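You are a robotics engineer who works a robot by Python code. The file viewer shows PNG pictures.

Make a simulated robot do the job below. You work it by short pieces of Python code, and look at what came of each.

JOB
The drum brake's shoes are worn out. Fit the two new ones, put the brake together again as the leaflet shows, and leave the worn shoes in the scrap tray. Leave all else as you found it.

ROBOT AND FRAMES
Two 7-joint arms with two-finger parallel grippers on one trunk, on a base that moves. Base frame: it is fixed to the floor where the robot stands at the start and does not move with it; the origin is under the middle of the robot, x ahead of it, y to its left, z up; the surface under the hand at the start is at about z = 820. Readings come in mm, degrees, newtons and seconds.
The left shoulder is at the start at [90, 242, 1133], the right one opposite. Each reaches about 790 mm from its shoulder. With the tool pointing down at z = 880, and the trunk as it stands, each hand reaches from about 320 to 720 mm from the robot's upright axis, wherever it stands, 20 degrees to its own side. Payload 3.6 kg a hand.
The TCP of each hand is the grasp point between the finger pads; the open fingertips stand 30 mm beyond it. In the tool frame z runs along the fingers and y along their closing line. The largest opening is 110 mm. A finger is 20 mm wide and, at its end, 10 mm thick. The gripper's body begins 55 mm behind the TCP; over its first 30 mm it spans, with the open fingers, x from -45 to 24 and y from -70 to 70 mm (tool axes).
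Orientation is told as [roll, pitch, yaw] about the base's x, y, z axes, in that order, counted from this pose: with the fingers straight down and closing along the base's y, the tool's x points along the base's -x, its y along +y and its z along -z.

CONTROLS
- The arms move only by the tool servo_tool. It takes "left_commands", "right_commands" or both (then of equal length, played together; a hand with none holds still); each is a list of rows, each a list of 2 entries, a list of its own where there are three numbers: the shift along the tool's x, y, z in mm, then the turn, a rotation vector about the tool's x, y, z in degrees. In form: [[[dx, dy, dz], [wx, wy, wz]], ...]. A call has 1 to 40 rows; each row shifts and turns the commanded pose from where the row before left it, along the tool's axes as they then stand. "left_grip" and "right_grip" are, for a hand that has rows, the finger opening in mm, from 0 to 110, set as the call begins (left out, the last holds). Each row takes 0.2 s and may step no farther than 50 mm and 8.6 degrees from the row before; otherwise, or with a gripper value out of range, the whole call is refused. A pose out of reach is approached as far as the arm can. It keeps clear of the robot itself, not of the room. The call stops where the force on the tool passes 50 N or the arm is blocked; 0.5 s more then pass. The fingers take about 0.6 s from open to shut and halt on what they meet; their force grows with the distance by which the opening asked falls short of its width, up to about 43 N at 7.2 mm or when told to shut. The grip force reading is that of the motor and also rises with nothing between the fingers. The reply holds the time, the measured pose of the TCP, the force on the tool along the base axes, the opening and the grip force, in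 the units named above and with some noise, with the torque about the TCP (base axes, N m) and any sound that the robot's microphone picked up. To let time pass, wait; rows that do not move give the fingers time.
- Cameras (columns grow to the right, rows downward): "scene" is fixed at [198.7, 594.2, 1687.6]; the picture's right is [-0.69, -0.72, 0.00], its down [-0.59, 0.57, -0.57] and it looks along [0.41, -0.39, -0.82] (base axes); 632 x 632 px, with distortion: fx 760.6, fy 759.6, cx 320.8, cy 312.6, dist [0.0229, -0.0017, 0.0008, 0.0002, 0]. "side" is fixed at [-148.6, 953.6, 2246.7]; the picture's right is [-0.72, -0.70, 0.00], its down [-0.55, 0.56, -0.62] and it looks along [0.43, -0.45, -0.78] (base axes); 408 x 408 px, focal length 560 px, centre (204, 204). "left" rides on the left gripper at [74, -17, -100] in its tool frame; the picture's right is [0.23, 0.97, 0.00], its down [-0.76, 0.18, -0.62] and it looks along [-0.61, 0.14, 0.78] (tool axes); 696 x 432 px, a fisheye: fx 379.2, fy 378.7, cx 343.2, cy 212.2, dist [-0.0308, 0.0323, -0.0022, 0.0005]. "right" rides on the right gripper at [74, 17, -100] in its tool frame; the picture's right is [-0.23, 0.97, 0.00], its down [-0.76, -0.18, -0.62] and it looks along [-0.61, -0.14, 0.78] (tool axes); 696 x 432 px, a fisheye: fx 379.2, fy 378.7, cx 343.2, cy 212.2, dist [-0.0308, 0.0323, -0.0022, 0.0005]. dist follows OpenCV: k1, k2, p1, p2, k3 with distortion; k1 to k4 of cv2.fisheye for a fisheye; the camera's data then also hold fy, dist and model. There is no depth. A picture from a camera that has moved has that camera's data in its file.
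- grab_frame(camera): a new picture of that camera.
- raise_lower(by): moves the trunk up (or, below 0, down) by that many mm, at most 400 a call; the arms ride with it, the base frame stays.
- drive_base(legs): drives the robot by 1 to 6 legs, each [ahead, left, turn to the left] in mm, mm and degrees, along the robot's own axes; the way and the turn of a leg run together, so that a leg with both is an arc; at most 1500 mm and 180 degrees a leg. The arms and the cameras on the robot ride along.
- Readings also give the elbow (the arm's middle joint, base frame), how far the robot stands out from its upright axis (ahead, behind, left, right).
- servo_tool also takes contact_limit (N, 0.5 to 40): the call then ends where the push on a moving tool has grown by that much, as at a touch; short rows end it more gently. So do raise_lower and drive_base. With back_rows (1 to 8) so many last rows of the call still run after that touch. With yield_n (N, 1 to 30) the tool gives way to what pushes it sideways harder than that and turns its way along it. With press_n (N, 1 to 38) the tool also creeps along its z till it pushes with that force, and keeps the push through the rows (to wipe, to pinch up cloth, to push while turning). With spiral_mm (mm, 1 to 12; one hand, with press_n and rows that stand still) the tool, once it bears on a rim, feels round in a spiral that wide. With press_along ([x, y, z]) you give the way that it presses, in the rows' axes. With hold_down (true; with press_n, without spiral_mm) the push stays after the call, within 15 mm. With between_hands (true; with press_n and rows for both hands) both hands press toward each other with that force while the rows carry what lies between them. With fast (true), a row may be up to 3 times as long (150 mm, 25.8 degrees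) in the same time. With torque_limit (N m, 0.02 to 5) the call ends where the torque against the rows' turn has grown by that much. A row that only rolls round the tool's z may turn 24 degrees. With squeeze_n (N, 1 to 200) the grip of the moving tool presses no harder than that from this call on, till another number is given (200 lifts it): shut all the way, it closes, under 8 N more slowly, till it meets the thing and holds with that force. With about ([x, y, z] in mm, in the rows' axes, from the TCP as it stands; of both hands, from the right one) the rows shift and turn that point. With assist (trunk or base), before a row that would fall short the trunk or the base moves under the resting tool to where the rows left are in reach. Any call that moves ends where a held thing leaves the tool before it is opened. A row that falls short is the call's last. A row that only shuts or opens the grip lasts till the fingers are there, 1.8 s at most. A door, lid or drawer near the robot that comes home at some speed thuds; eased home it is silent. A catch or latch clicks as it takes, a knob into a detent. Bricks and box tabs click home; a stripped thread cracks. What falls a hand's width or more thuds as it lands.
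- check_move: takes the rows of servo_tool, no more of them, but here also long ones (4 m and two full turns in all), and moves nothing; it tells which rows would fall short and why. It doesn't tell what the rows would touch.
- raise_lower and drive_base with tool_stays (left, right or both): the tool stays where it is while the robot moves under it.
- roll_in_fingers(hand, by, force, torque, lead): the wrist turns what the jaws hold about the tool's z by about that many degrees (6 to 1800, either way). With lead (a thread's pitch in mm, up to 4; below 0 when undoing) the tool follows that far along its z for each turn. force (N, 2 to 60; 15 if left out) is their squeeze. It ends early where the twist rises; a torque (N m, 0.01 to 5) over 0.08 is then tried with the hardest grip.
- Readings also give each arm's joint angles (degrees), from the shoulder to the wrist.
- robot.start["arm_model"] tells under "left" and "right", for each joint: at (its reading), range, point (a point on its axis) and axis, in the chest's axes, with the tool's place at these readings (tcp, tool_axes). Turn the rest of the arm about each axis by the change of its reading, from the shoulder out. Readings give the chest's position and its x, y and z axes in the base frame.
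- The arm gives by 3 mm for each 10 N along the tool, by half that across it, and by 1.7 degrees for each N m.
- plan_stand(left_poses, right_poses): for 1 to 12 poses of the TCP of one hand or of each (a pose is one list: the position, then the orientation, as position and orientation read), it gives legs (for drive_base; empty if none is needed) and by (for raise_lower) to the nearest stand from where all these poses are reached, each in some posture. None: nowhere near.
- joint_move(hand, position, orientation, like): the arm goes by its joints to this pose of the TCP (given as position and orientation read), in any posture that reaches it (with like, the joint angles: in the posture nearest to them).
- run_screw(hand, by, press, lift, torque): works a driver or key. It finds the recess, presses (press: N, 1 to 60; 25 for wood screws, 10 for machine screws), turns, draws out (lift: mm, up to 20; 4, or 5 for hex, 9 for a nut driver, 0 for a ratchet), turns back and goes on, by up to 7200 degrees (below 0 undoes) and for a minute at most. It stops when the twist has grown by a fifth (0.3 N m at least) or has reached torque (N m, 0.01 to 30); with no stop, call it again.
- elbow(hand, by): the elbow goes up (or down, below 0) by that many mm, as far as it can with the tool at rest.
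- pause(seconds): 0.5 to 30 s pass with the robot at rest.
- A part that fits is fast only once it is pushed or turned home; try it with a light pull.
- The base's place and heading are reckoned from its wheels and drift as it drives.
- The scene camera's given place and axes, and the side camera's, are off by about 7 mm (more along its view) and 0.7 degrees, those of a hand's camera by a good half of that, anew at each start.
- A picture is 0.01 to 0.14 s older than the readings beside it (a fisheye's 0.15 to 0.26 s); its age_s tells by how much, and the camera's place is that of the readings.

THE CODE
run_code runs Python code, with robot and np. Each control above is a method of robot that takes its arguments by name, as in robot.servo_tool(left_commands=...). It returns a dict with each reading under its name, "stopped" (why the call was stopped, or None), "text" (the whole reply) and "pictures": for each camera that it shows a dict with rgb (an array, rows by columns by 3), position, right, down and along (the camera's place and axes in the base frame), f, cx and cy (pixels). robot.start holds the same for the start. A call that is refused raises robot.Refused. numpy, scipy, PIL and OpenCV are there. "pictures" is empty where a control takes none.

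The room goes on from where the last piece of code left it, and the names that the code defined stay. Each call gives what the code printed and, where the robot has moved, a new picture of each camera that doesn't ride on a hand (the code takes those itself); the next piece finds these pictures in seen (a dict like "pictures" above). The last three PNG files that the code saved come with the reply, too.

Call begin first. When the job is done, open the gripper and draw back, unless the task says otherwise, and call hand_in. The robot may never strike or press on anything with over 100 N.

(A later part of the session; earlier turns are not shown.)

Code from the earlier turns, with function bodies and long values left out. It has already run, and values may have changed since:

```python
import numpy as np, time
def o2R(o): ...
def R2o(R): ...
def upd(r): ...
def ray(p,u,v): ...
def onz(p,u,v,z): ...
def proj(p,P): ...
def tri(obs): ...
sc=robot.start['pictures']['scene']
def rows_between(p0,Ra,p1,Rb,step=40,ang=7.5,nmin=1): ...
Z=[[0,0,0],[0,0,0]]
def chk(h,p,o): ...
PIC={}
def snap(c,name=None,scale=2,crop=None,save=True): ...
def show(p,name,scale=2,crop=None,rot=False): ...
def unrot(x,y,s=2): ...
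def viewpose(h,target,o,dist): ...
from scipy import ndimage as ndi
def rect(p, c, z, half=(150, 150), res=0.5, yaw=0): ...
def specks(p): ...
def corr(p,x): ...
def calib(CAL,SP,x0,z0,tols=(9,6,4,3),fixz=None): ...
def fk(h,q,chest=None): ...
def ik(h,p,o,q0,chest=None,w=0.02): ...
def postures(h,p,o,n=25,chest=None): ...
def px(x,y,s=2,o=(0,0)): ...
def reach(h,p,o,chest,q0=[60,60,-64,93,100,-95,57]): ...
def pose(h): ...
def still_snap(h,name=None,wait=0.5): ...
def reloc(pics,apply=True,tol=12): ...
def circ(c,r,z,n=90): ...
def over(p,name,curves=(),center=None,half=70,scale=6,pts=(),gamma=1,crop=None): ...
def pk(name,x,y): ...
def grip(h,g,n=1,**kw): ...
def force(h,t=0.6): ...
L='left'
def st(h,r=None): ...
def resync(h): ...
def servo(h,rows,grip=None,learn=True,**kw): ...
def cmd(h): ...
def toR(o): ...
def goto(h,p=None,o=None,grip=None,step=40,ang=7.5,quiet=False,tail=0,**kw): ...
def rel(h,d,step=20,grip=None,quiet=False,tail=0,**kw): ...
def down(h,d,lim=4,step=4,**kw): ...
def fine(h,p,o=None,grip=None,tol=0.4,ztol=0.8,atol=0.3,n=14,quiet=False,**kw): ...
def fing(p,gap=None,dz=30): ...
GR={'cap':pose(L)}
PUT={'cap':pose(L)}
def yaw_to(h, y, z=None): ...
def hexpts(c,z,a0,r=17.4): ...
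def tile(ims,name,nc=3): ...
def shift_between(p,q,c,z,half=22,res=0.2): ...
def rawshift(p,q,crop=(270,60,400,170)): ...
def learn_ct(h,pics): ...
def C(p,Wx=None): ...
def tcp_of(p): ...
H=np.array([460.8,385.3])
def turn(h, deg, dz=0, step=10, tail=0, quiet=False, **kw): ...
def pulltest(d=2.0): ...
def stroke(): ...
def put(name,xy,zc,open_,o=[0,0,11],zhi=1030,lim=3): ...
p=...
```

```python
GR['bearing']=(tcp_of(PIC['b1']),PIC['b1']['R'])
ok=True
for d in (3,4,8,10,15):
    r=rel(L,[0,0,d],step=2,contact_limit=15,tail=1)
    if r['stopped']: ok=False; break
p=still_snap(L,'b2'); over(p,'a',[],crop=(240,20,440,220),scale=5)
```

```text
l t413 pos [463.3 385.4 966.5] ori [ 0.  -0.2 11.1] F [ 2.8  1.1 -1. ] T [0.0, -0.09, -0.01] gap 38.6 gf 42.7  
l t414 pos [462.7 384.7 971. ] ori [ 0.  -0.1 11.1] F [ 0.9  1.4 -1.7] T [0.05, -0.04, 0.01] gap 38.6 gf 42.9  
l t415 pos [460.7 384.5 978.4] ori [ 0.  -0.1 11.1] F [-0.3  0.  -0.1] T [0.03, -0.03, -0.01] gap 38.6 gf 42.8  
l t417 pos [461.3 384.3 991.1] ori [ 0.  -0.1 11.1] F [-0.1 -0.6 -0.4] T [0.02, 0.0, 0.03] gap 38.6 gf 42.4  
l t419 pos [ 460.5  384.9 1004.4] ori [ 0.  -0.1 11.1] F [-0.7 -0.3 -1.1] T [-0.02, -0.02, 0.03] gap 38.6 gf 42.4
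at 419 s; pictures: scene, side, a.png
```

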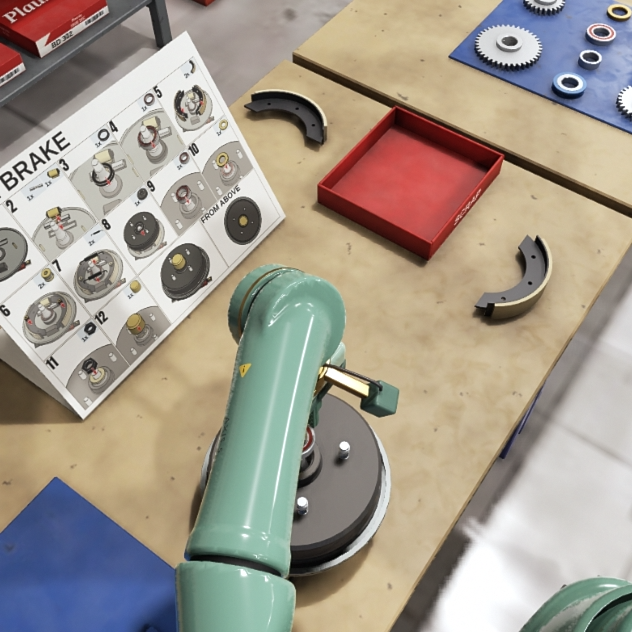

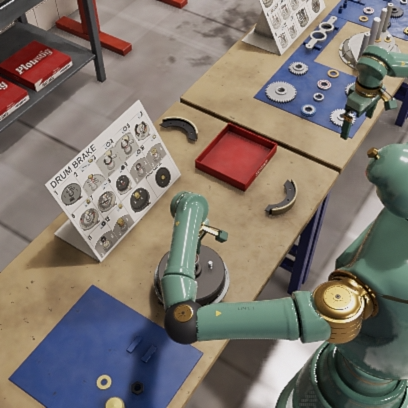

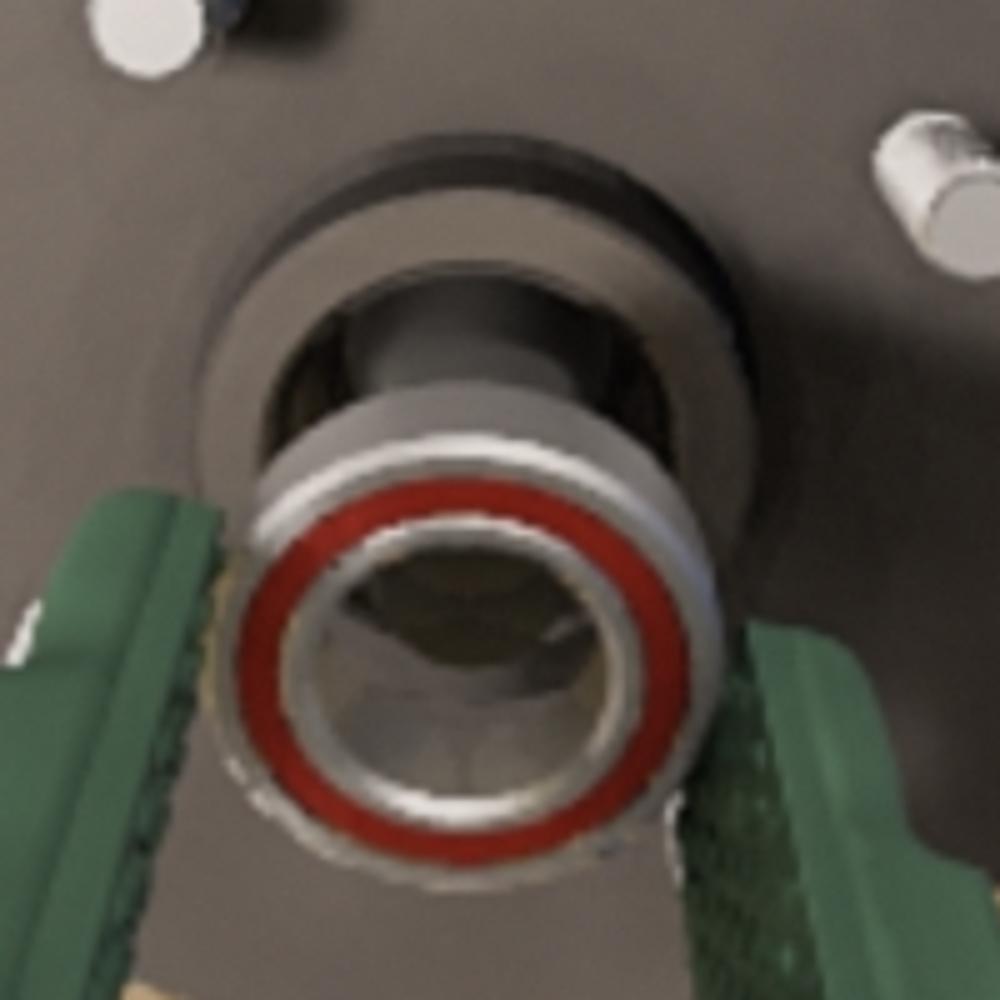

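```python
if put('bearing',(490,715),860,54,zhi=1035):
    goto(L,[*H,1030],[0,0,11],grip=72,quiet=True); goto(L,[*H,990],step=20)
    p=still_snap(L,'d0')
    goto(L,[*H,960],step=8,contact_limit=4)
    r=down(L,15,3,1.5); force(L); p=still_snap(L,'d1'); print(tcp_of(p))
    tile([over(PIC[n],None,[],crop=(200,20,480,240),scale=3) for n in ('bearing_mat','d0','d1')],'a',2)
```

```text
l t427 pos [490.8 715.8 861.9] ori [ 0.  -0.1 11.1] F [-0.3  0.2 -0.8] T [0.0, 0.02, -0.02] gap 38.6 gf 43.1 STOP: stopped in row 7 (left hand): the force on the tool changed by as much as was asked; the c 
l t427 pos [490.4 714.7 863.9] ori [-0.1 -0.1 11.1] Fm [ 0.  -0.2 -0.7] T [0.0, 0.01, 0.0] gap 38.6 gf 42.4  
l t429 pos [490.4 714.2 863.8] ori [ 0.   0.  11.1] Fm [-0.1 -0.2 -0.3] T [0.03, -0.01, 0.02] gap 53.9 gf 0.0  
l t435 pos [460.2 384.3 989.3] ori [ 0.   0.  11.1] F [-0.1  0.6 -0.2] T [0.04, 0.03, -0.04] gap 71.9 gf 0.1  
l t437 pos [459.4 384.3 960.1] ori [ 0.   0.  11.1] F [-0.5 -0.4  0. ] T [0.0, 0.0, -0.02] gap 71.9 gf 0.1  
l t439 pos [460.3 382.6 945.5] ori [ 0.  -0.1 11.1] F [0.  0.5 0.7] T [0.01, 0.02, 0.0] gap 71.9 gf 0.0  
l t440 pos [460.3 382.6 945.5] ori [ 0.   0.  11.1] Fm [-0.3  0.3  0.5] T [0.02, -0.01, -0.01] gap 71.9 gf 0.2  
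[460.32 383.02 946.31]
at 440 s; pictures: scene, side, a.png
```

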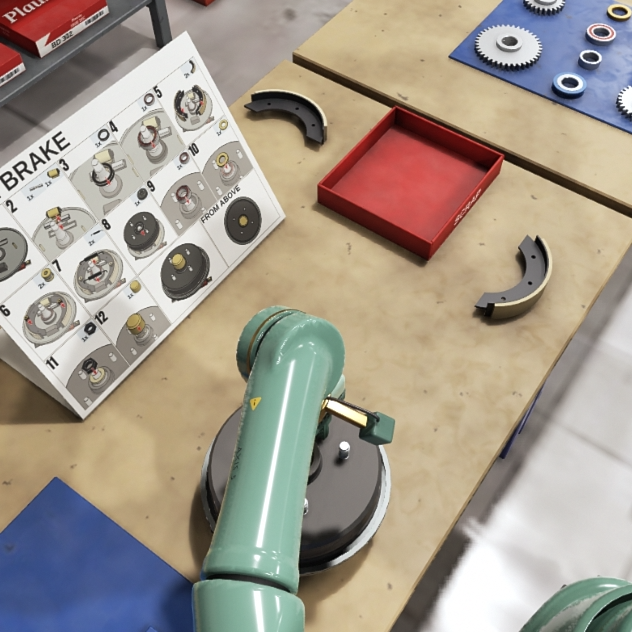

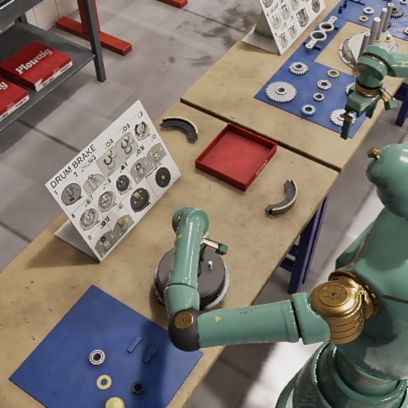

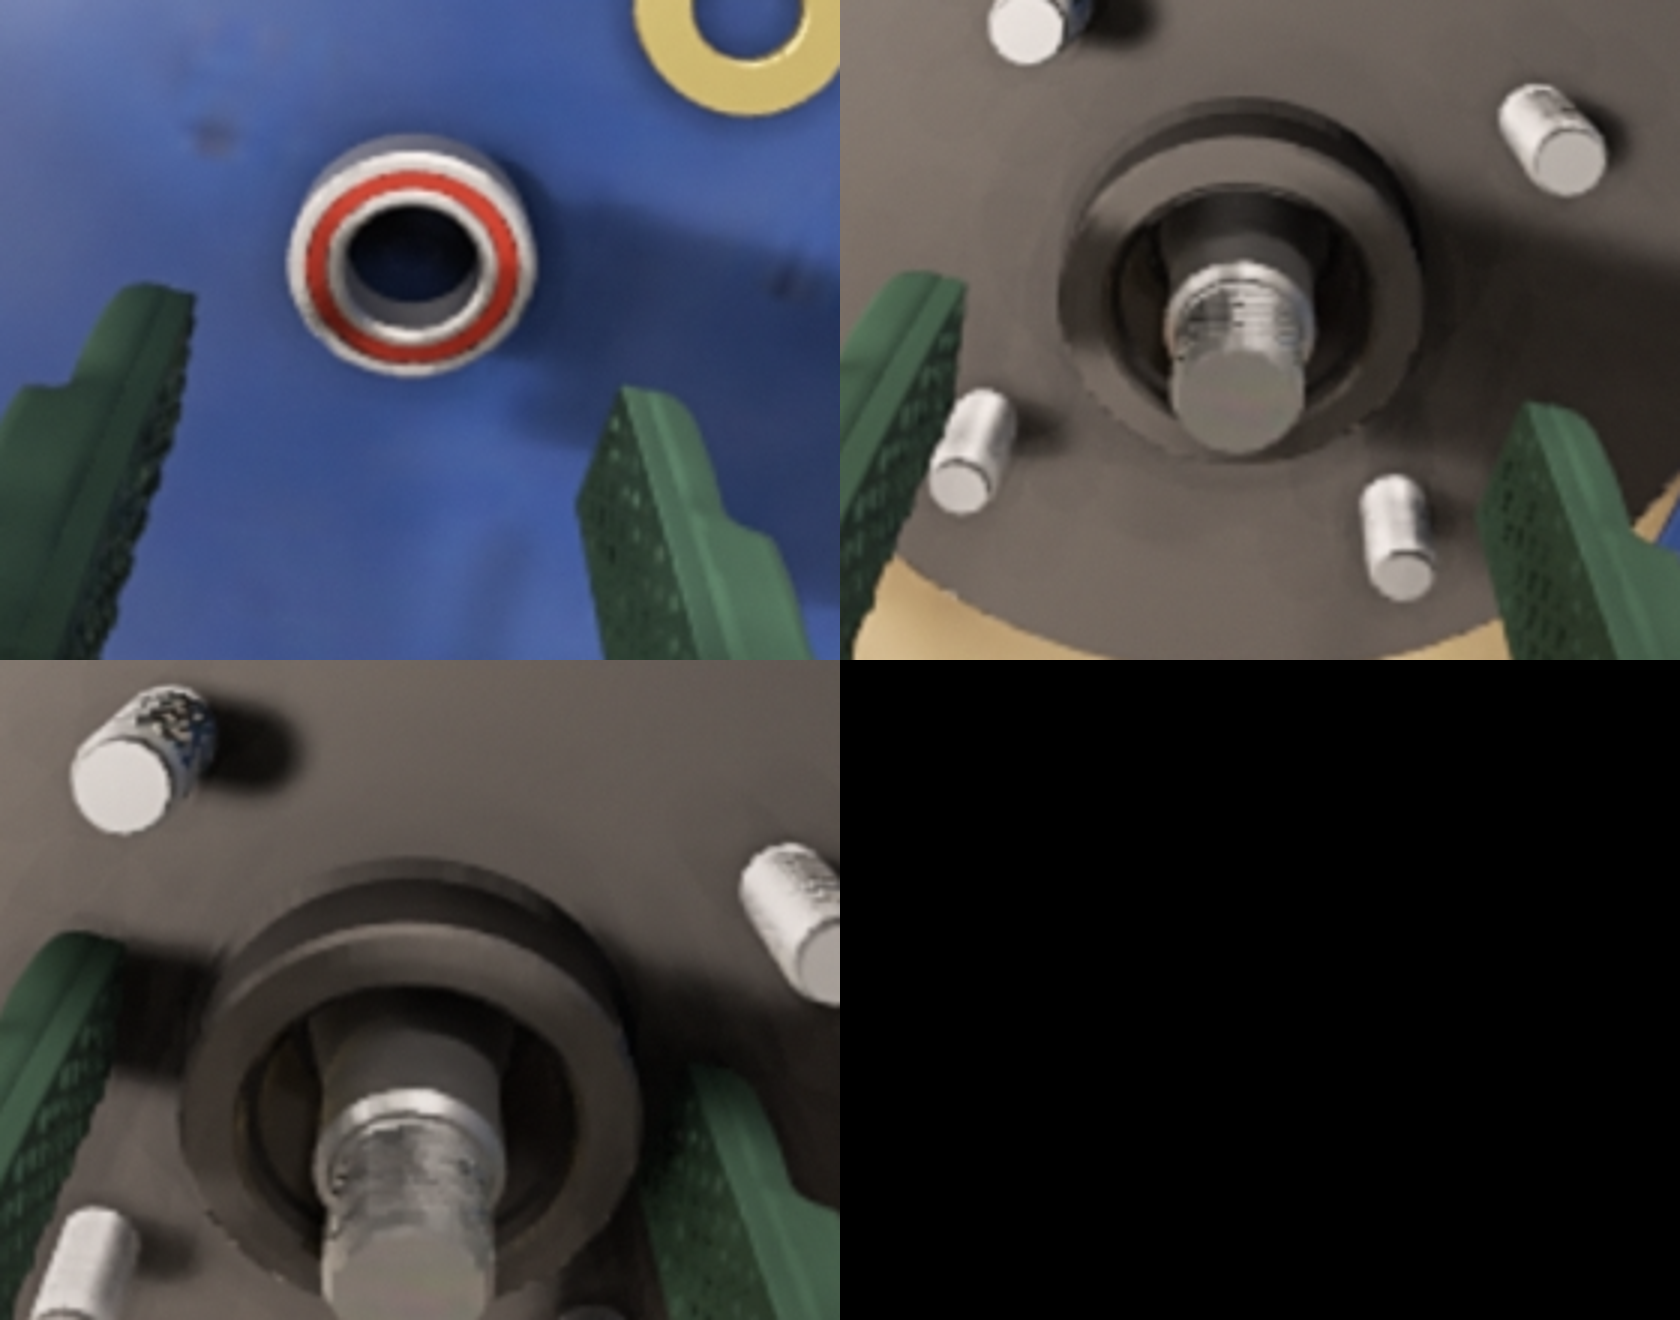

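```python
def fitcirc(p,c0,r,z,sign=0,rng_=2.5,arc=None,ch=None,fitr=False):
    q=C(p); g=q['rgb'].astype(float); g=g.mean(2) if ch is None else g@np.array(ch,float); g=ndi.gaussian_filter(g,0.6)
    a=np.radians(np.arange(0,360,4) if arc is None else arc); u=np.c_[np.cos(a),np.sin(a)]
    def score(w):
        rr=w[2] if fitr else r
        def s(dr):
            uv=proj(q,np.c_[w[:2]+(rr+dr)*u,np.full(len(a),z)]); return ndi.map_coordinates(g,[uv[:,1],uv[:,0]],order=1,mode='nearest')
        d=s(0.35)-s(-0.35); d=np.abs(d) if sign==0 else d*sign
        return -np.mean(np.sign(d)*np.sqrt(np.abs(d)+1))
    gr=np.arange(-rng_,rng_+.01,0.4)
    best=min(((score(np.array([c0[0]+i,c0[1]+j,r])),i,j) for i in gr for j in gr))
    from scipy.optimize import minimize
    x0=np.array([c0[0]+best[1],c0[1]+best[2],r]); s=minimize(score,x0,method='Nelder-Mead',options=dict(xatol=0.02,fatol=1e-4,initial_simplex=np.vstack([x0,x0+0.3*np.eye(3)])))
    return (s.x if fitr else s.x[:2]),-s.fun
def intool(p,X):
    q=C(p); X=np.array(X,float); return p['R'].T@(X-tcp_of(p))
goto(L,[*H,948.5],tail=1); p=still_snap(L,'d2')
c,s=fitcirc(p,H,27.8,932.4,fitr=True); print(c,s,intool(p,[*c[:2],932.4]))
c2,s=fitcirc(p,H,20,932.4,fitr=True); print(c2,s,intool(p,[*c2[:2],932.4]))
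over(p,'a',[circ(c,c[2],932.4),circ(c2,c2[2],932.4),fing(p)],crop=(200,40,480,260),scale=4,gamma=0.7)
```

```text
l t441 pos [459.3 384.2 948.7] ori [-0.1 -0.1 11.1] F [ 0.3 -0.2 -0.5] T [-0.03, -0.04, -0.01] gap 71.9 gf 0.0  
[459.82 384.86  27.57] 4.156006454880507 [-0.12  0.63 16.6 ]
[459.93 384.52  20.31] 3.604853301381335 [-0.16  0.28 16.6 ]
at 441 s; pictures: scene, side, a.png
```

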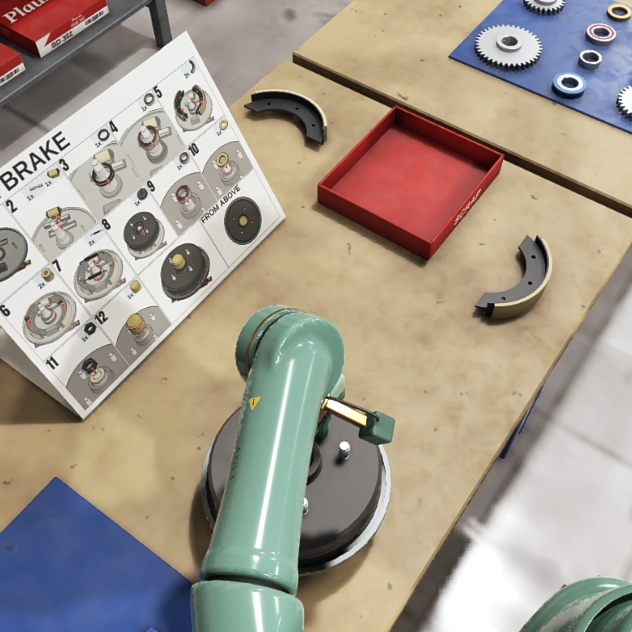

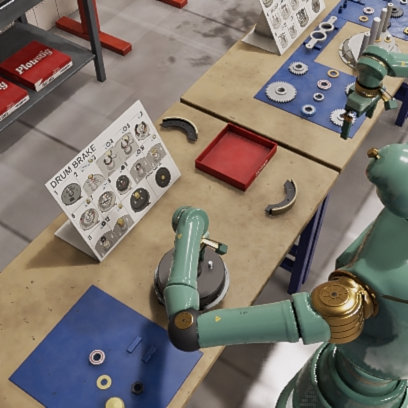

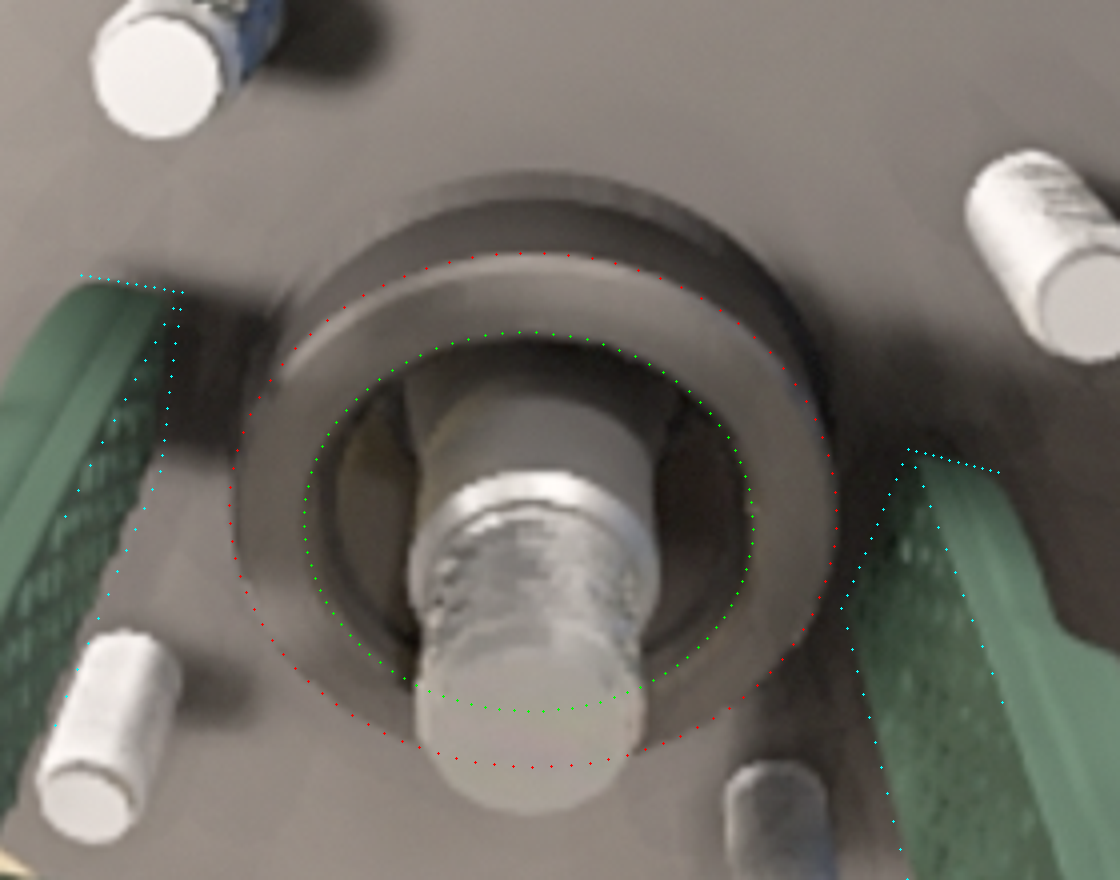

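```python
grip(L,0,n=5); force(L); p=still_snap(L,'d3'); GR['drum']=(tcp_of(p),p['R'])
for d in (3,3,3,3,4):
    r=rel(L,[0,0,d],step=1.5,tail=2,learn=False)
    if r['stopped']: break
p=still_snap(L,'d4'); tile([over(PIC[n],None,[],crop=(160,0,520,280),scale=2) for n in ('d3','d4')],'a',2)
```

```text
l t442 pos [460.5 384.3 949.3] ori [ 0.  -0.1 11.1] Fm [0.1 1.8 0. ] T [-0.03, -0.02, -0.01] gap 55.9 gf 43.0  
l t443 pos [460.4 384.3 949.3] ori [ 0.  -0.1 11.1] Fm [0.4 2.5 0.2] T [0.04, -0.07, -0.04] gap 55.9 gf 43.3  
l t444 pos [460.5 384.2 949.3] ori [ 0.  -0.1 11.1] Fm [ 0.4  2.2 -8. ] T [-0.04, -0.05, -0.01] gap 55.9 gf 42.6  
l t445 pos [460.8 384.2 949.4] ori [ 0.1  0.1 11.1] Fm [ -3.2   1.7 -14.8] T [-0.02, -0.06, 0.04] gap 55.9 gf 43.0  
l t446 pos [460.1 384.9 950.8] ori [ 0.1  0.1 11.1] Fm [ -2.1   1.1 -23.4] T [0.03, 0.04, -0.01] gap 55.7 gf 43.4  
l t447 pos [461.1 384.5 954.2] ori [ 0.1  0.  11.2] Fm [ -0.4   1.8 -23.4] T [0.02, 0.04, -0.01] gap 56.0 gf 43.2  
l t448 pos [461.6 384.6 957.6] ori [-0.1  0.1 11.1] Fm [  0.   -0.9 -22.8] T [-0.03, 0.01, 0.0] gap 56.0 gf 42.8
at 449 s; pictures: scene, side, a.png
```

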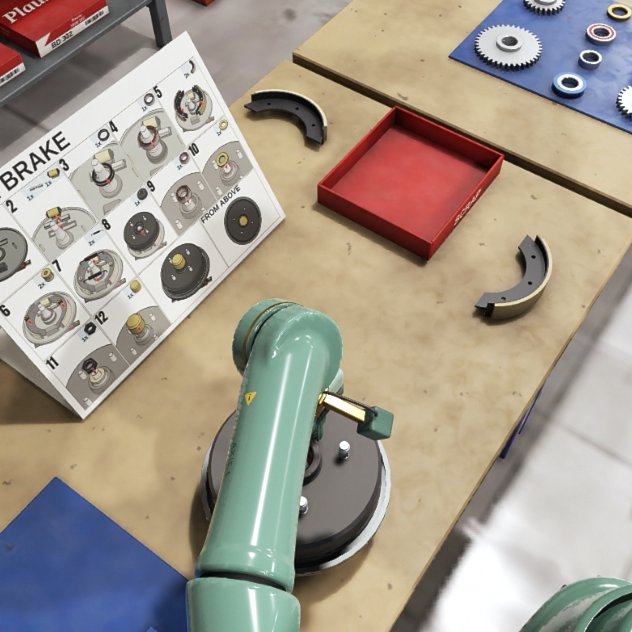

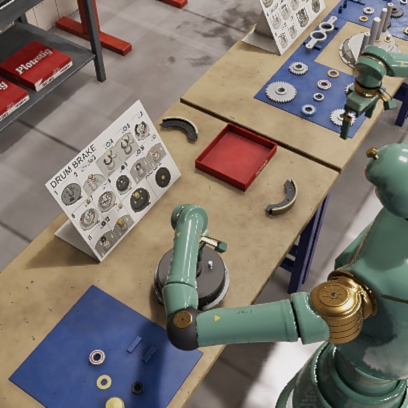

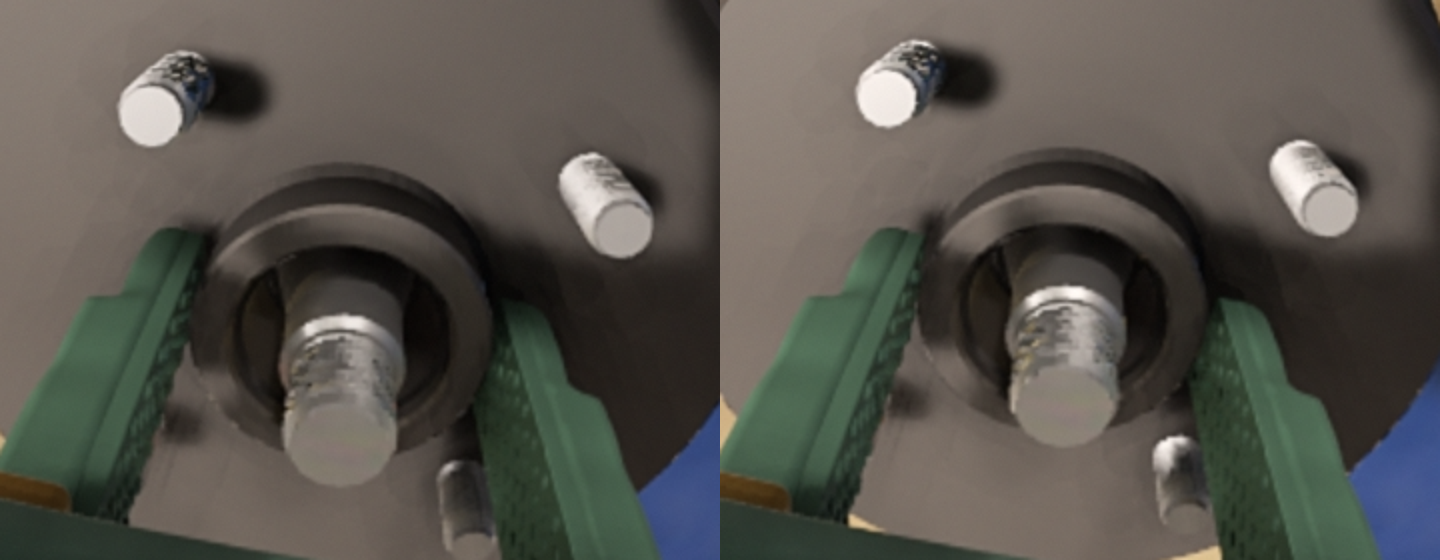

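```python
def fitcirc3(p,c0,r,z0,zr=(-10,4),**k):
    out=[]
    for z in np.arange(z0+zr[0],z0+zr[1]+.01,1.0):
        c=onz(C(p),*proj(C(p),[*c0[:2],z0])[0],z)[:2] if k.get('follow') else c0
        cc,s=fitcirc(p,c,r,z,rng_=2.4); out.append((s,z,*cc))
    out.sort(reverse=True); return np.array(out[:3])
def studs(p,z0=938.3,c=None):
    pass
force(L); p5=still_snap(L,'d5')
for n in ('d3','d4','d5'):
    print(n,tcp_of(PIC[n])); print(fitcirc3(PIC[n],H,27.6,936,(-6,8)))
```

```text
l t449 pos [461.6 384.6 957.6] ori [-0.1  0.1 11.1] Fm [  0.5  -1.6 -22.9] T [-0.09, 0.0, -0.04] gap 56.0 gf 43.3  
d3 [460.37 384.82 948.91]
[[  3.81 933.   460.17 384.55]
 [  3.77 932.   460.65 384.6 ]
 [  3.66 934.   459.85 384.42]]
d4 [461.12 385.05 958.12]
[[  3.97 933.   460.88 384.59]
 [  3.95 934.   460.58 384.41]
 [  3.87 932.   461.26 384.67]]
d5 [461.07 385.1  958.12]
[[  3.88 933.   460.85 384.64]
 [  3.87 934.   460.53 384.46]
 [  3.77 932.   461.24 384.68]]
at 450 s; pictures: scene, side
```

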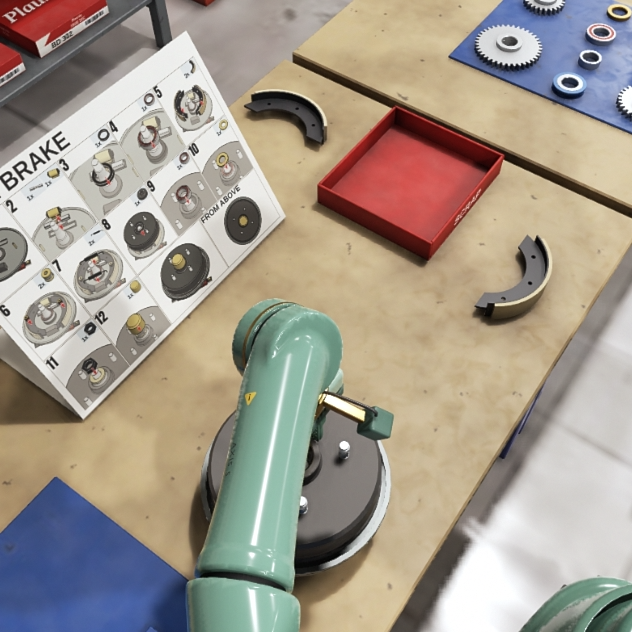

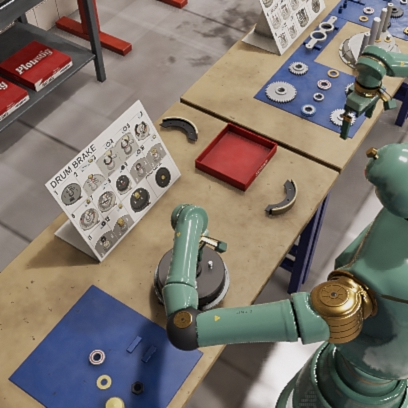

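```python
s_up=robot.grab_frame(camera='scene')['pictures']['scene']
for d in (2,2,2,2):
    r=rel(L,[0,0,-d],step=1,tail=3,learn=False)
    if r['left_mean force'][2]>-1: break
p6=still_snap(L,'d6'); s_dn=robot.grab_frame(camera='scene')['pictures']['scene']
print(rawshift(s_dn,s_up,crop=(335,438,356,463))[0]/0.42, rawshift(sc,s_dn,crop=(335,438,356,463))[0]/0.42)
for nm,cr in dict(hub=(265,85,410,140),spindle=(300,175,360,235),stud=(205,10,280,80)).items(): print(nm,rawshift(PIC['d6'],PIC['d5'],crop=cr)[0]/0.42)
tile([over(PIC[n],None,[],crop=(160,0,520,280),scale=2) for n in ('d5','d6')],'a',2)
```

```text
l t451 pos [461.5 384.7 957.6] ori [-0.1  0.1 11.1] Fm [  0.1  -1.2 -17.1] T [-0.08, -0.02, 0.04] gap 56.0 gf 43.2  
l t452 pos [461.4 384.7 957.6] ori [-0.1  0.  11.1] Fm [  1.2  -0.9 -10.4] T [-0.06, 0.04, 0.03] gap 56.0 gf 42.5  
l t453 pos [461.4 384.7 957.5] ori [-0.1  0.  11.1] Fm [ 1.5 -0.7 -7.1] T [-0.05, 0.03, 0.0] gap 56.0 gf 43.2  
l t454 pos [461.2 384.6 957.5] ori [-0.1 -0.1 11.2] Fm [ 1.7 -0.8  0.5] T [-0.03, 0.01, 0.0] gap 56.0 gf 42.7  
[-0.16 -0.18] [0.63 0.12]
hub [-0.06  0.  ]
spindle [ 0.35 -0.53]
stud [ 0.04 -0.09]
at 455 s; pictures: scene, side, a.png
```

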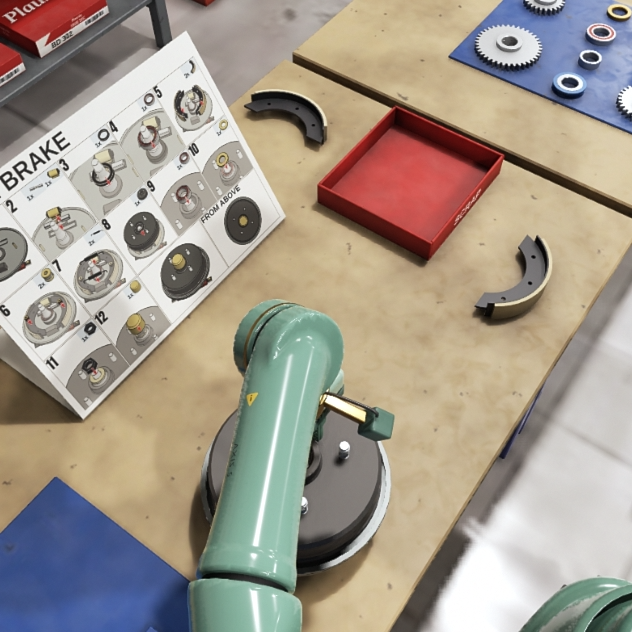

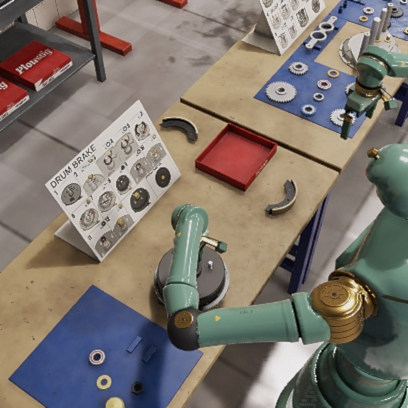

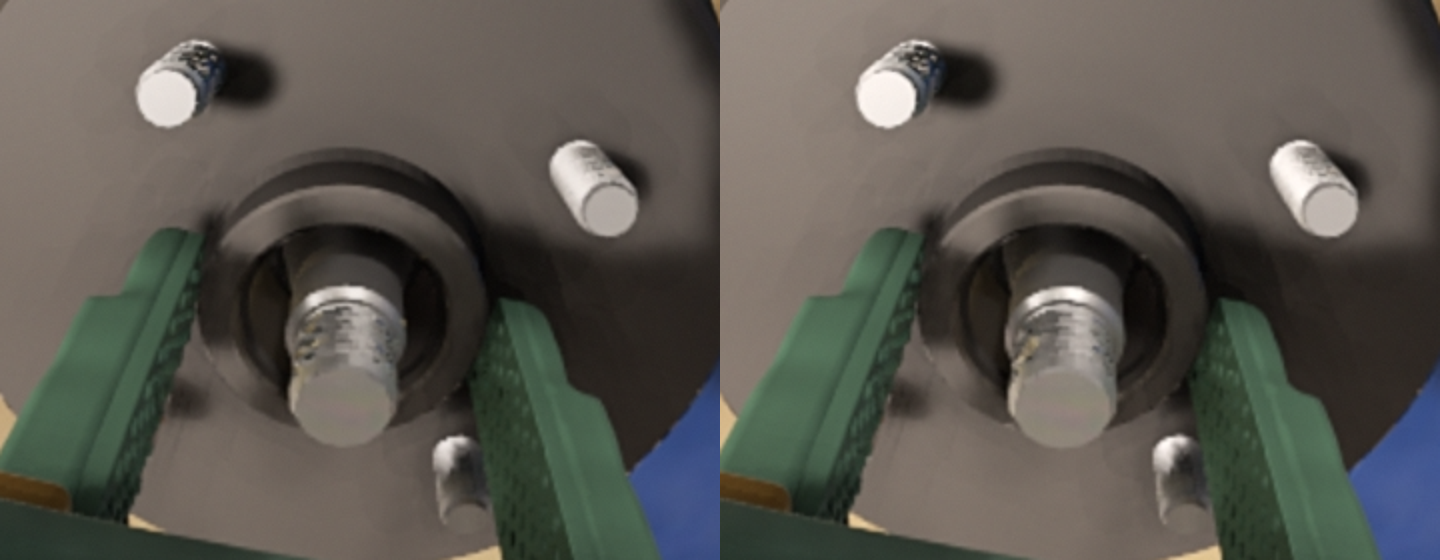

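```python
grip(L,66,n=3); resync(L); goto(L,[H[0]-0.3,H[1]-0.3,947.5],step=2,contact_limit=4); grip(L,0,n=5)
still_snap(L,'d7')
for a in (3,3,4,-5,-5,-5,-5,5,5):
    r=turn(L,a,0,step=3,tail=2)
    if abs(r['left_torque'][2])>0.8: break
still_snap(L,'d8')
tile([over(PIC[n],None,[],crop=(160,0,520,280),scale=2) for n in ('d7','d8')],'a',2)
```

```text
l t456 pos [460.9 384.3 956.9] ori [ 0.  -0.1 11.2] Fm [0.7 0.  0.1] T [-0.01, -0.01, -0.01] gap 65.9 gf 0.1  
l t457 pos [459.5 385.2 947.8] ori [ 0.  -0.1 11.2] F [-0.1 -0.8 -0.5] T [-0.01, -0.02, 0.01] gap 65.9 gf 0.0  
l t459 pos [459.9 384.8 948.2] ori [ 0.  -0.1 11.2] Fm [ 0.8 -1.6  0.7] T [-0.07, -0.01, 0.0] gap 55.7 gf 43.4  
l t460 pos [459.7 385.1 948.2] ori [-0.1 -0.1 13.5] Fm [ 1.  -2.2  1.7] T [-0.04, 0.01, -0.26] gap 55.7 gf 42.0  
l t460 pos [459.5 385.5 948.3] ori [-0.1 -0.1 16.5] Fm [ 1.3 -2.   1.3] T [-0.04, -0.03, -0.23] gap 55.7 gf 43.1  
l t461 pos [459.1 385.5 948.3] ori [-0.1  0.  20.7] Fm [ 1.6 -2.   1. ] T [0.0, 0.0, -0.21] gap 55.7 gf 43.5  
l t462 pos [459.2 385.7 948.3] ori [ 0.   0.1 16.5] Fm [-0.9 -0.4  1.7] T [0.01, -0.01, 0.15] gap 55.7 gf 42.8  
l t463 pos [459.2 385.2 948.3] ori [ 0.1 -0.1 11.1] Fm [0.7 1.9 1.6] T [0.02, -0.02, 0.09] gap 55.7 gf 42.9  
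l t464 pos [459.6 384.9 948.2] ori [0.1 0.  6.2] Fm [ 0.7 -0.   1.5] T [-0.01, 0.01, 0.05] gap 55.7 gf 43.3  
l t465 pos [459.6 385.1 948.2] ori [0.  0.  1.2] Fm [1.4 1.3 2. ] T [0.07, 0.0, 0.17] gap 55.7 gf 43.1  
l t466 pos [459.7 384.8 948.2] ori [0.1 0.  5.6] Fm [-0.7  0.5  1.4] T [-0.01, 0.02, -0.07] gap 55.7 gf 43.0  
l t467 pos [459.9 385.  948.2] ori [-0.1  0.  10.7] Fm [ 0.  -0.6  1.3] T [0.01, 0.08, -0.16] gap 55.7 gf 42.5
at 467 s; pictures: scene, side, a.png
```

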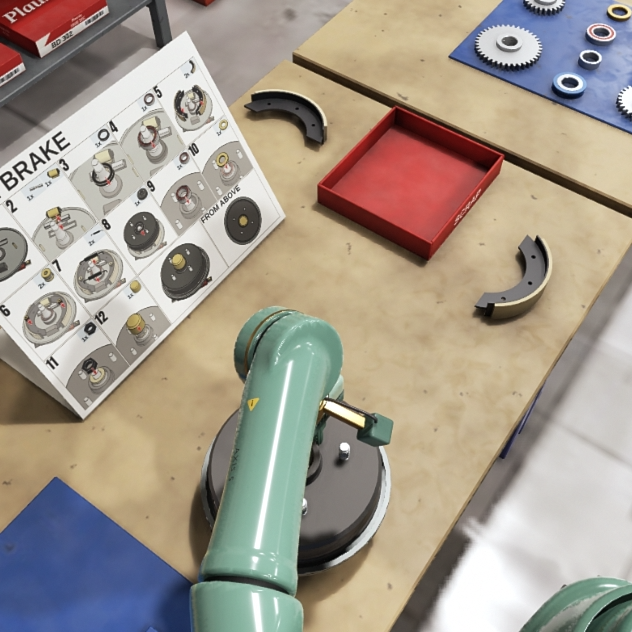

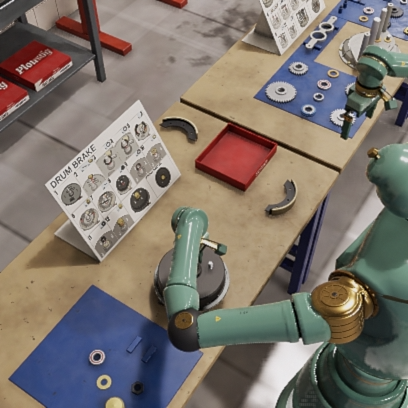

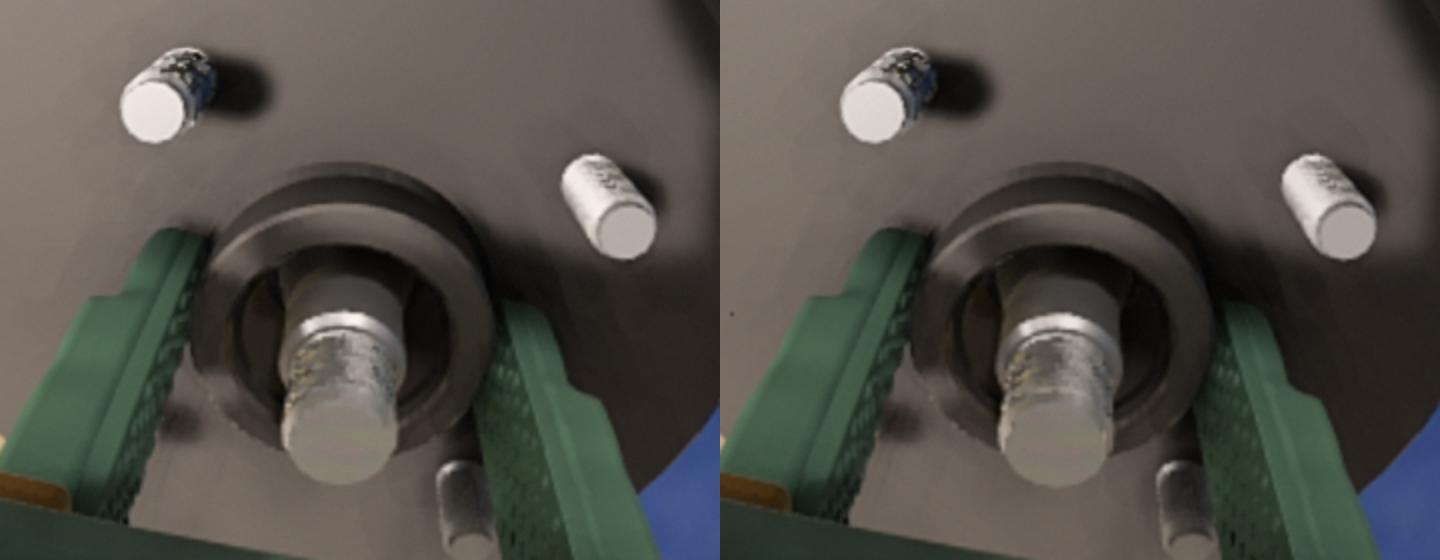

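```python
for k in range(4):
    rel(L,[0,0,(4,1.5,1.2,1.0)[k]],step=1,tail=3,learn=False)
    for a in (4,4,-4,-4): turn(L,a,0,step=2,tail=2)
    p=still_snap(L,f'd9{k}'); print('hub shift',rawshift(PIC['d8'],p,crop=(265,85,410,140))[0]/0.42,'spindle',rawshift(PIC['d8'],p,crop=(300,185,360,245))[0]/0.42)
```

```text
l t469 pos [459.9 385.1 948.2] ori [-0.1  0.  11. ] Fm [ 1.4 -3.5 -8.4] T [-0.01, -0.09, -0.02] gap 55.7 gf 42.8  
l t470 pos [459.8 385.7 948.3] ori [ 0.  -0.1 14.9] Fm [ 0.7 -0.7 -9.4] T [0.05, -0.04, -0.06] gap 55.7 gf 43.2  
l t471 pos [459.9 385.5 948.3] ori [-0.   0.1 18.8] Fm [  0.2  -1.8 -11. ] T [-0.01, -0.04, -0.08] gap 55.7 gf 42.6  
l t472 pos [459.9 385.8 948.3] ori [-0.1  0.2 15.1] Fm [ -0.3  -2.8 -10.8] T [-0.01, -0.05, 0.07] gap 55.7 gf 42.8  
l t472 pos [460.2 386.  948.3] ori [-0.   0.2 11.1] Fm [ -1.5  -1.3 -10.2] T [0.02, -0.01, 0.07] gap 55.7 gf 43.3  
hub shift [-0.15 -0.05] spindle [-1.96 -1.86]
l t474 pos [460.2 385.9 948.3] ori [-0.   0.2 11. ] Fm [ -1.5   0.2 -13.3] T [0.04, -0.04, 0.01] gap 55.7 gf 42.9  
l t475 pos [460.8 385.7 947.3] ori [ 0.   0.3 14.9] Fm [ -1.    0.3 -15.8] T [0.17, 0.09, -0.07] gap 55.7 gf 42.7  
l t476 pos [460.4 385.8 947.4] ori [-0.2  0.2 18.9] Fm [  0.3  -1.3 -15.9] T [0.15, 0.11, -0.02] gap 55.7 gf 43.1  
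l t477 pos [459.7 386.5 947.9] ori [-0.1 -0.2 15.1] Fm [ -0.4  -0.7 -16.2] T [0.07, 0.12, 0.06] gap 55.7 gf 43.7  
l t478 pos [460.4 386.3 949.4] ori [-0.1  0.  10.9] Fm [ -1.8  -0.3 -16.3] T [0.15, 0.12, 0.04] gap 55.7 gf 43.0  
hub shift [ 0.01 -0.14] spindle [-1.27 -2.55]
l t479 pos [460.4 386.3 949.4] ori [-0.1  0.  10.8] Fm [ -2.    0.4 -18.4] T [0.14, 0.08, -0.02] gap 55.7 gf 43.1  
l t480 pos [460.8 385.9 949.5] ori [-0.1  0.2 15. ] Fm [ -0.2  -0.9 -19.5] T [0.06, 0.01, -0.08] gap 55.7 gf 43.1  
l t481 pos [460.6 386.  949.5] ori [-0.1  0.2 18.7] Fm [  0.   -0.7 -16.4] T [0.15, 0.08, 0.0] gap 55.7 gf 42.9  
l t482 pos [460.1 386.1 949.5] ori [-0.1  0.4 15.2] Fm [ -1.9  -0.4 -16.3] T [0.08, 0.0, 0.02] gap 55.7 gf 42.6  
l t483 pos [460.1 385.9 949.5] ori [-0.   0.1 10.9] Fm [ -0.2   0.1 -16.4] T [0.0, 0.06, -0.02] gap 55.7 gf 43.0  
hub shift [-0.02 -0.24] spindle [-0.03 -1.46]
l t484 pos [460.3 385.9 949.5] ori [ 0.   0.2 10.9] Fm [ -2.3  -0.4 -18.1] T [-0.02, 0.06, 0.01] gap 55.7 gf 42.4  
l t485 pos [460.7 386.2 949.5] ori [-0.2  0.2 14.6] Fm [  0.   -1.9 -19.5] T [0.06, 0.0, -0.03] gap 55.7 gf 43.6  
l t486 pos [460.3 386.3 949.6] ori [-0.3  0.2 18.8] Fm [  0.1  -2.4 -21.3] T [0.07, 0.08, 0.0] gap 55.7 gf 42.2  
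l t487 pos [460.4 386.4 949.7] ori [-0.1  0.1 15.1] Fm [ -1.5  -1.2 -21.4] T [0.09, 0.11, -0.03] gap 55.7 gf 43.3  
l t488 pos [460.9 386.2 949.8] ori [-0.1  0.3 11. ] Fm [ -2.4   0.7 -19.5] T [0.05, -0.01, 0.02] gap 55.7 gf 43.2  
hub shift [-0.03 -0.63] spindle [-0.04 -3.55]
at 489 s; pictures: scene, side
```

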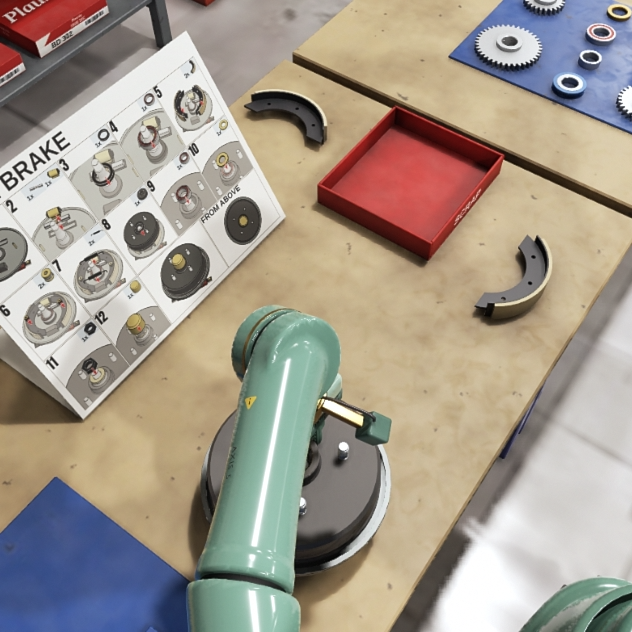

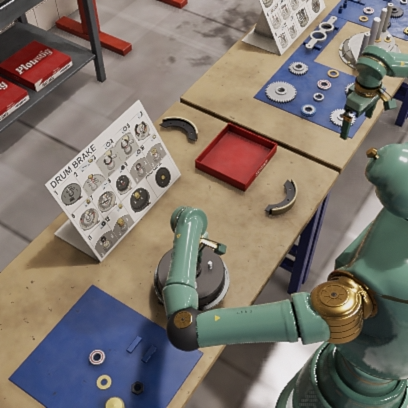

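```python
for k in range(6):
    rel(L,[0,0,0.8],step=0.4,tail=2,learn=False,quiet=True)
    for a in (3,-3): turn(L,a,0,step=1.5,tail=2,quiet=True)
    p=still_snap(L,f'd9{k}'); st(L); hs=rawshift(PIC['d8'],p,crop=(265,85,410,140))[0]/0.42
    print('hub shift',hs,'spindle',rawshift(PIC['d8'],p,crop=(300,185,360,245))[0]/0.42)
    if hs[1]<-3: break
```

```text
l t492 pos [461.6 386.9 948.7] ori [-0.4  0.2 11. ] Fm [ -1.2  -2.9 -21.8] T [0.01, 0.11, 0.06] gap 55.7 gf 43.1  
hub shift [ 0.07 -0.87] spindle [-2.85 -4.12]
l t495 pos [461.6 386.6 949.2] ori [ 0.   0.2 10.9] Fm [  0.   -2.3 -22.2] T [-0.11, 0.04, 0.06] gap 55.7 gf 43.1  
hub shift [ 0.05 -1.39] spindle [-1.83 -4.26]
l t498 pos [461.3 385.8 950.1] ori [ 0.   0.2 10.9] Fm [ -2.1  -1.2 -24.1] T [0.02, 0.06, -0.02] gap 55.7 gf 42.6  
hub shift [ 0.31 -2.59] spindle [-0.84 -7.65]
l t501 pos [461.5 385.7 952. ] ori [-0.   0.1 10.9] Fm [ -1.8  -0.6 -22.3] T [-0.04, 0.04, 0.0] gap 55.7 gf 43.3  
hub shift [ 0.63 -4.39] spindle [ -0.1  -11.23]
at 501 s; pictures: scene, side
```

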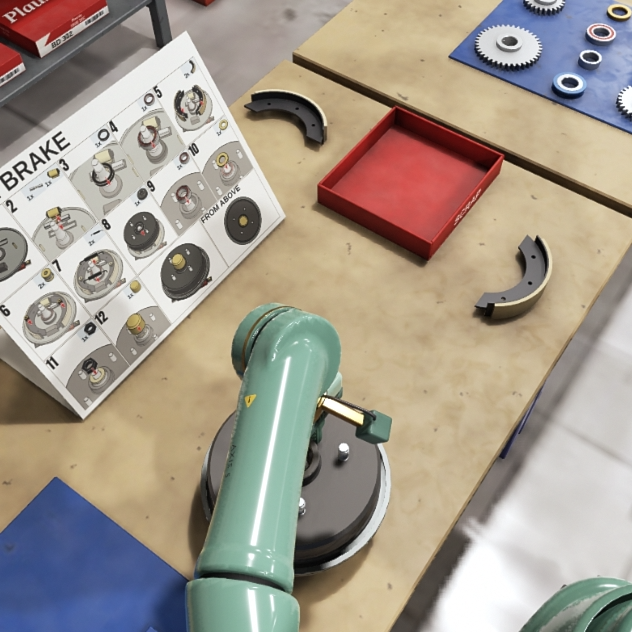

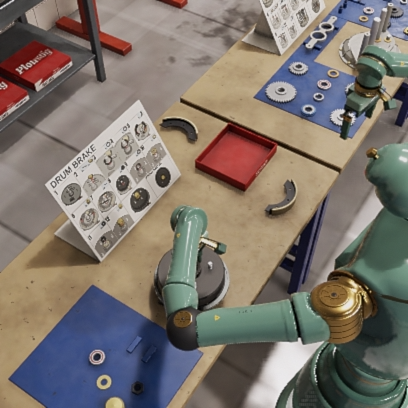

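```python
rel(L,[0,0,-7],step=1.5,tail=2,learn=False)
def regrip_drum(z=946.5,yaw=11):
    grip(L,66,n=3); resync(L); goto(L,[H[0]-0.3,H[1]-0.3,z],[0,0,yaw],step=2,contact_limit=4); grip(L,0,n=5); return still_snap(L,'d8')
regrip_drum()
def rock(h,axis,deg,about=(0,0,60),n=2,tail=2,quiet=False,**kw):
    R=cmd(h)[1]; w=R.T@np.array(axis,float)*deg/n
    r=servo(h,[[[0,0,0],w.tolist()]]*n+[Z]*tail,about=list(about),learn=False,**kw)
    if not quiet: st(h)
    return r
def shifts():
    p=still_snap(L,'dx'); hs=rawshift(PIC['d8'],p,crop=(265,85,410,140))[0]/0.42
    print('   hub shift',hs,'spindle',rawshift(PIC['d8'],p,crop=(300,185,360,245))[0]/0.42); return hs
for d in (4,1,1,1,0.7): rel(L,[0,0,d],step=1,tail=3,learn=False)
shifts()
for ax in ([1,0,0],[0,1,0]):
    for a in (1.2,-1.2,-1.2,1.2): rock(L,ax,a)
    shifts()
```

```text
l t503 pos [461.5 385.6 951.9] ori [ 0.   0.  10.9] Fm [-2.9  3.2 -2.1] T [0.03, 0.14, -0.02] gap 55.7 gf 43.2  
l t504 pos [462.3 385.  953.3] ori [ 0.   0.  10.8] Fm [-0.7  0.6 -0.6] T [0.03, 0.0, 0.02] gap 65.9 gf 0.0  
l t506 pos [460.1 386.2 945.5] ori [ 0.   0.  10.8] F [-1.1  0.3  1.7] T [0.0, 0.03, -0.02] gap 65.9 gf 0.1 STOP: stopped in row 4 (left hand): the force on the tool changed by as much as was asked; the c 
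l t507 pos [460.1 386.3 945.7] ori [-0.1  0.1 10.8] Fm [-0.3 -1.   1.5] T [0.0, 0.05, -0.02] gap 55.5 gf 42.8  
l t509 pos [460.1 386.3 945.7] ori [-0.1  0.1 10.9] Fm [  0.   -0.3 -12.7] T [0.05, -0.02, -0.01] gap 55.5 gf 42.4  
l t510 pos [460.1 386.3 945.7] ori [-0.1  0.1 10.9] Fm [ -1.1  -0.1 -13.3] T [0.03, -0.03, -0.03] gap 55.5 gf 42.8  
l t511 pos [460.1 386.2 945.7] ori [ 0.   0.1 10.8] Fm [ -1.4   0.4 -16.4] T [0.05, -0.04, 0.0] gap 55.5 gf 43.0  
l t512 pos [460.2 386.2 945.8] ori [ 0.   0.2 10.9] Fm [ -2.    0.4 -21.9] T [0.04, 0.02, 0.02] gap 55.5 gf 42.7  
l t513 pos [460.2 386.3 945.8] ori [-0.1  0.2 10.8] Fm [ -1.   -1.2 -24.8] T [0.02, 0.12, 0.01] gap 55.5 gf 43.0  
   hub shift [-0.08 -0.06] spindle [ 0.49 -1.02]
l t514 pos [460.2 385.7 946. ] ori [ 0.6  0.2 10.8] Fm [ -1.5  -1.1 -25. ] T [-0.19, 0.05, 0.0] gap 55.5 gf 42.5  
l t515 pos [459.3 385.9 947. ] ori [-0.4  0.  10.9] Fm [ -0.9  -1.9 -25.1] T [-0.01, 0.11, -0.01] gap 55.5 gf 43.4  
l t516 pos [459.6 387.4 947. ] ori [-1.4  0.4 10.8] Fm [  0.1  -1.5 -24.6] T [0.01, 0.06, -0.03] gap 55.5 gf 43.0  
l t517 pos [459.4 386.5 946.5] ori [-0.2  0.3 10.8] Fm [ -1.6  -0.9 -24.7] T [0.01, 0.1, 0.02] gap 55.5 gf 42.8  
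   hub shift [-0.04 -0.27] spindle [-0.3  -1.81]
l t518 pos [459.7 386.6 946.8] ori [-0.2  1.2 10.7] Fm [ -1.2  -2.1 -24.6] T [-0.09, 0.01, -0.02] gap 55.5 gf 43.3  
l t519 pos [459.3 386.1 946.5] ori [-0.2  0.  10.7] Fm [  0.9  -3.4 -22.9] T [0.0, 0.07, -0.02] gap 55.4 gf 43.2  
l t520 pos [458.9 386.1 946.5] ori [-0.2 -0.6 10.8] Fm [  0.8  -2.  -21.3] T [-0.02, 0.11, 0.0] gap 55.5 gf 42.8  
l t521 pos [459.3 386.3 946.7] ori [-0.3 -0.1 10.7] Fm [ -0.1  -2.2 -21.4] T [0.06, 0.01, 0.01] gap 55.5 gf 43.3  
   hub shift [ 0.2  -1.38] spindle [-2.13 -2.85]
at 522 s; pictures: scene, side
```

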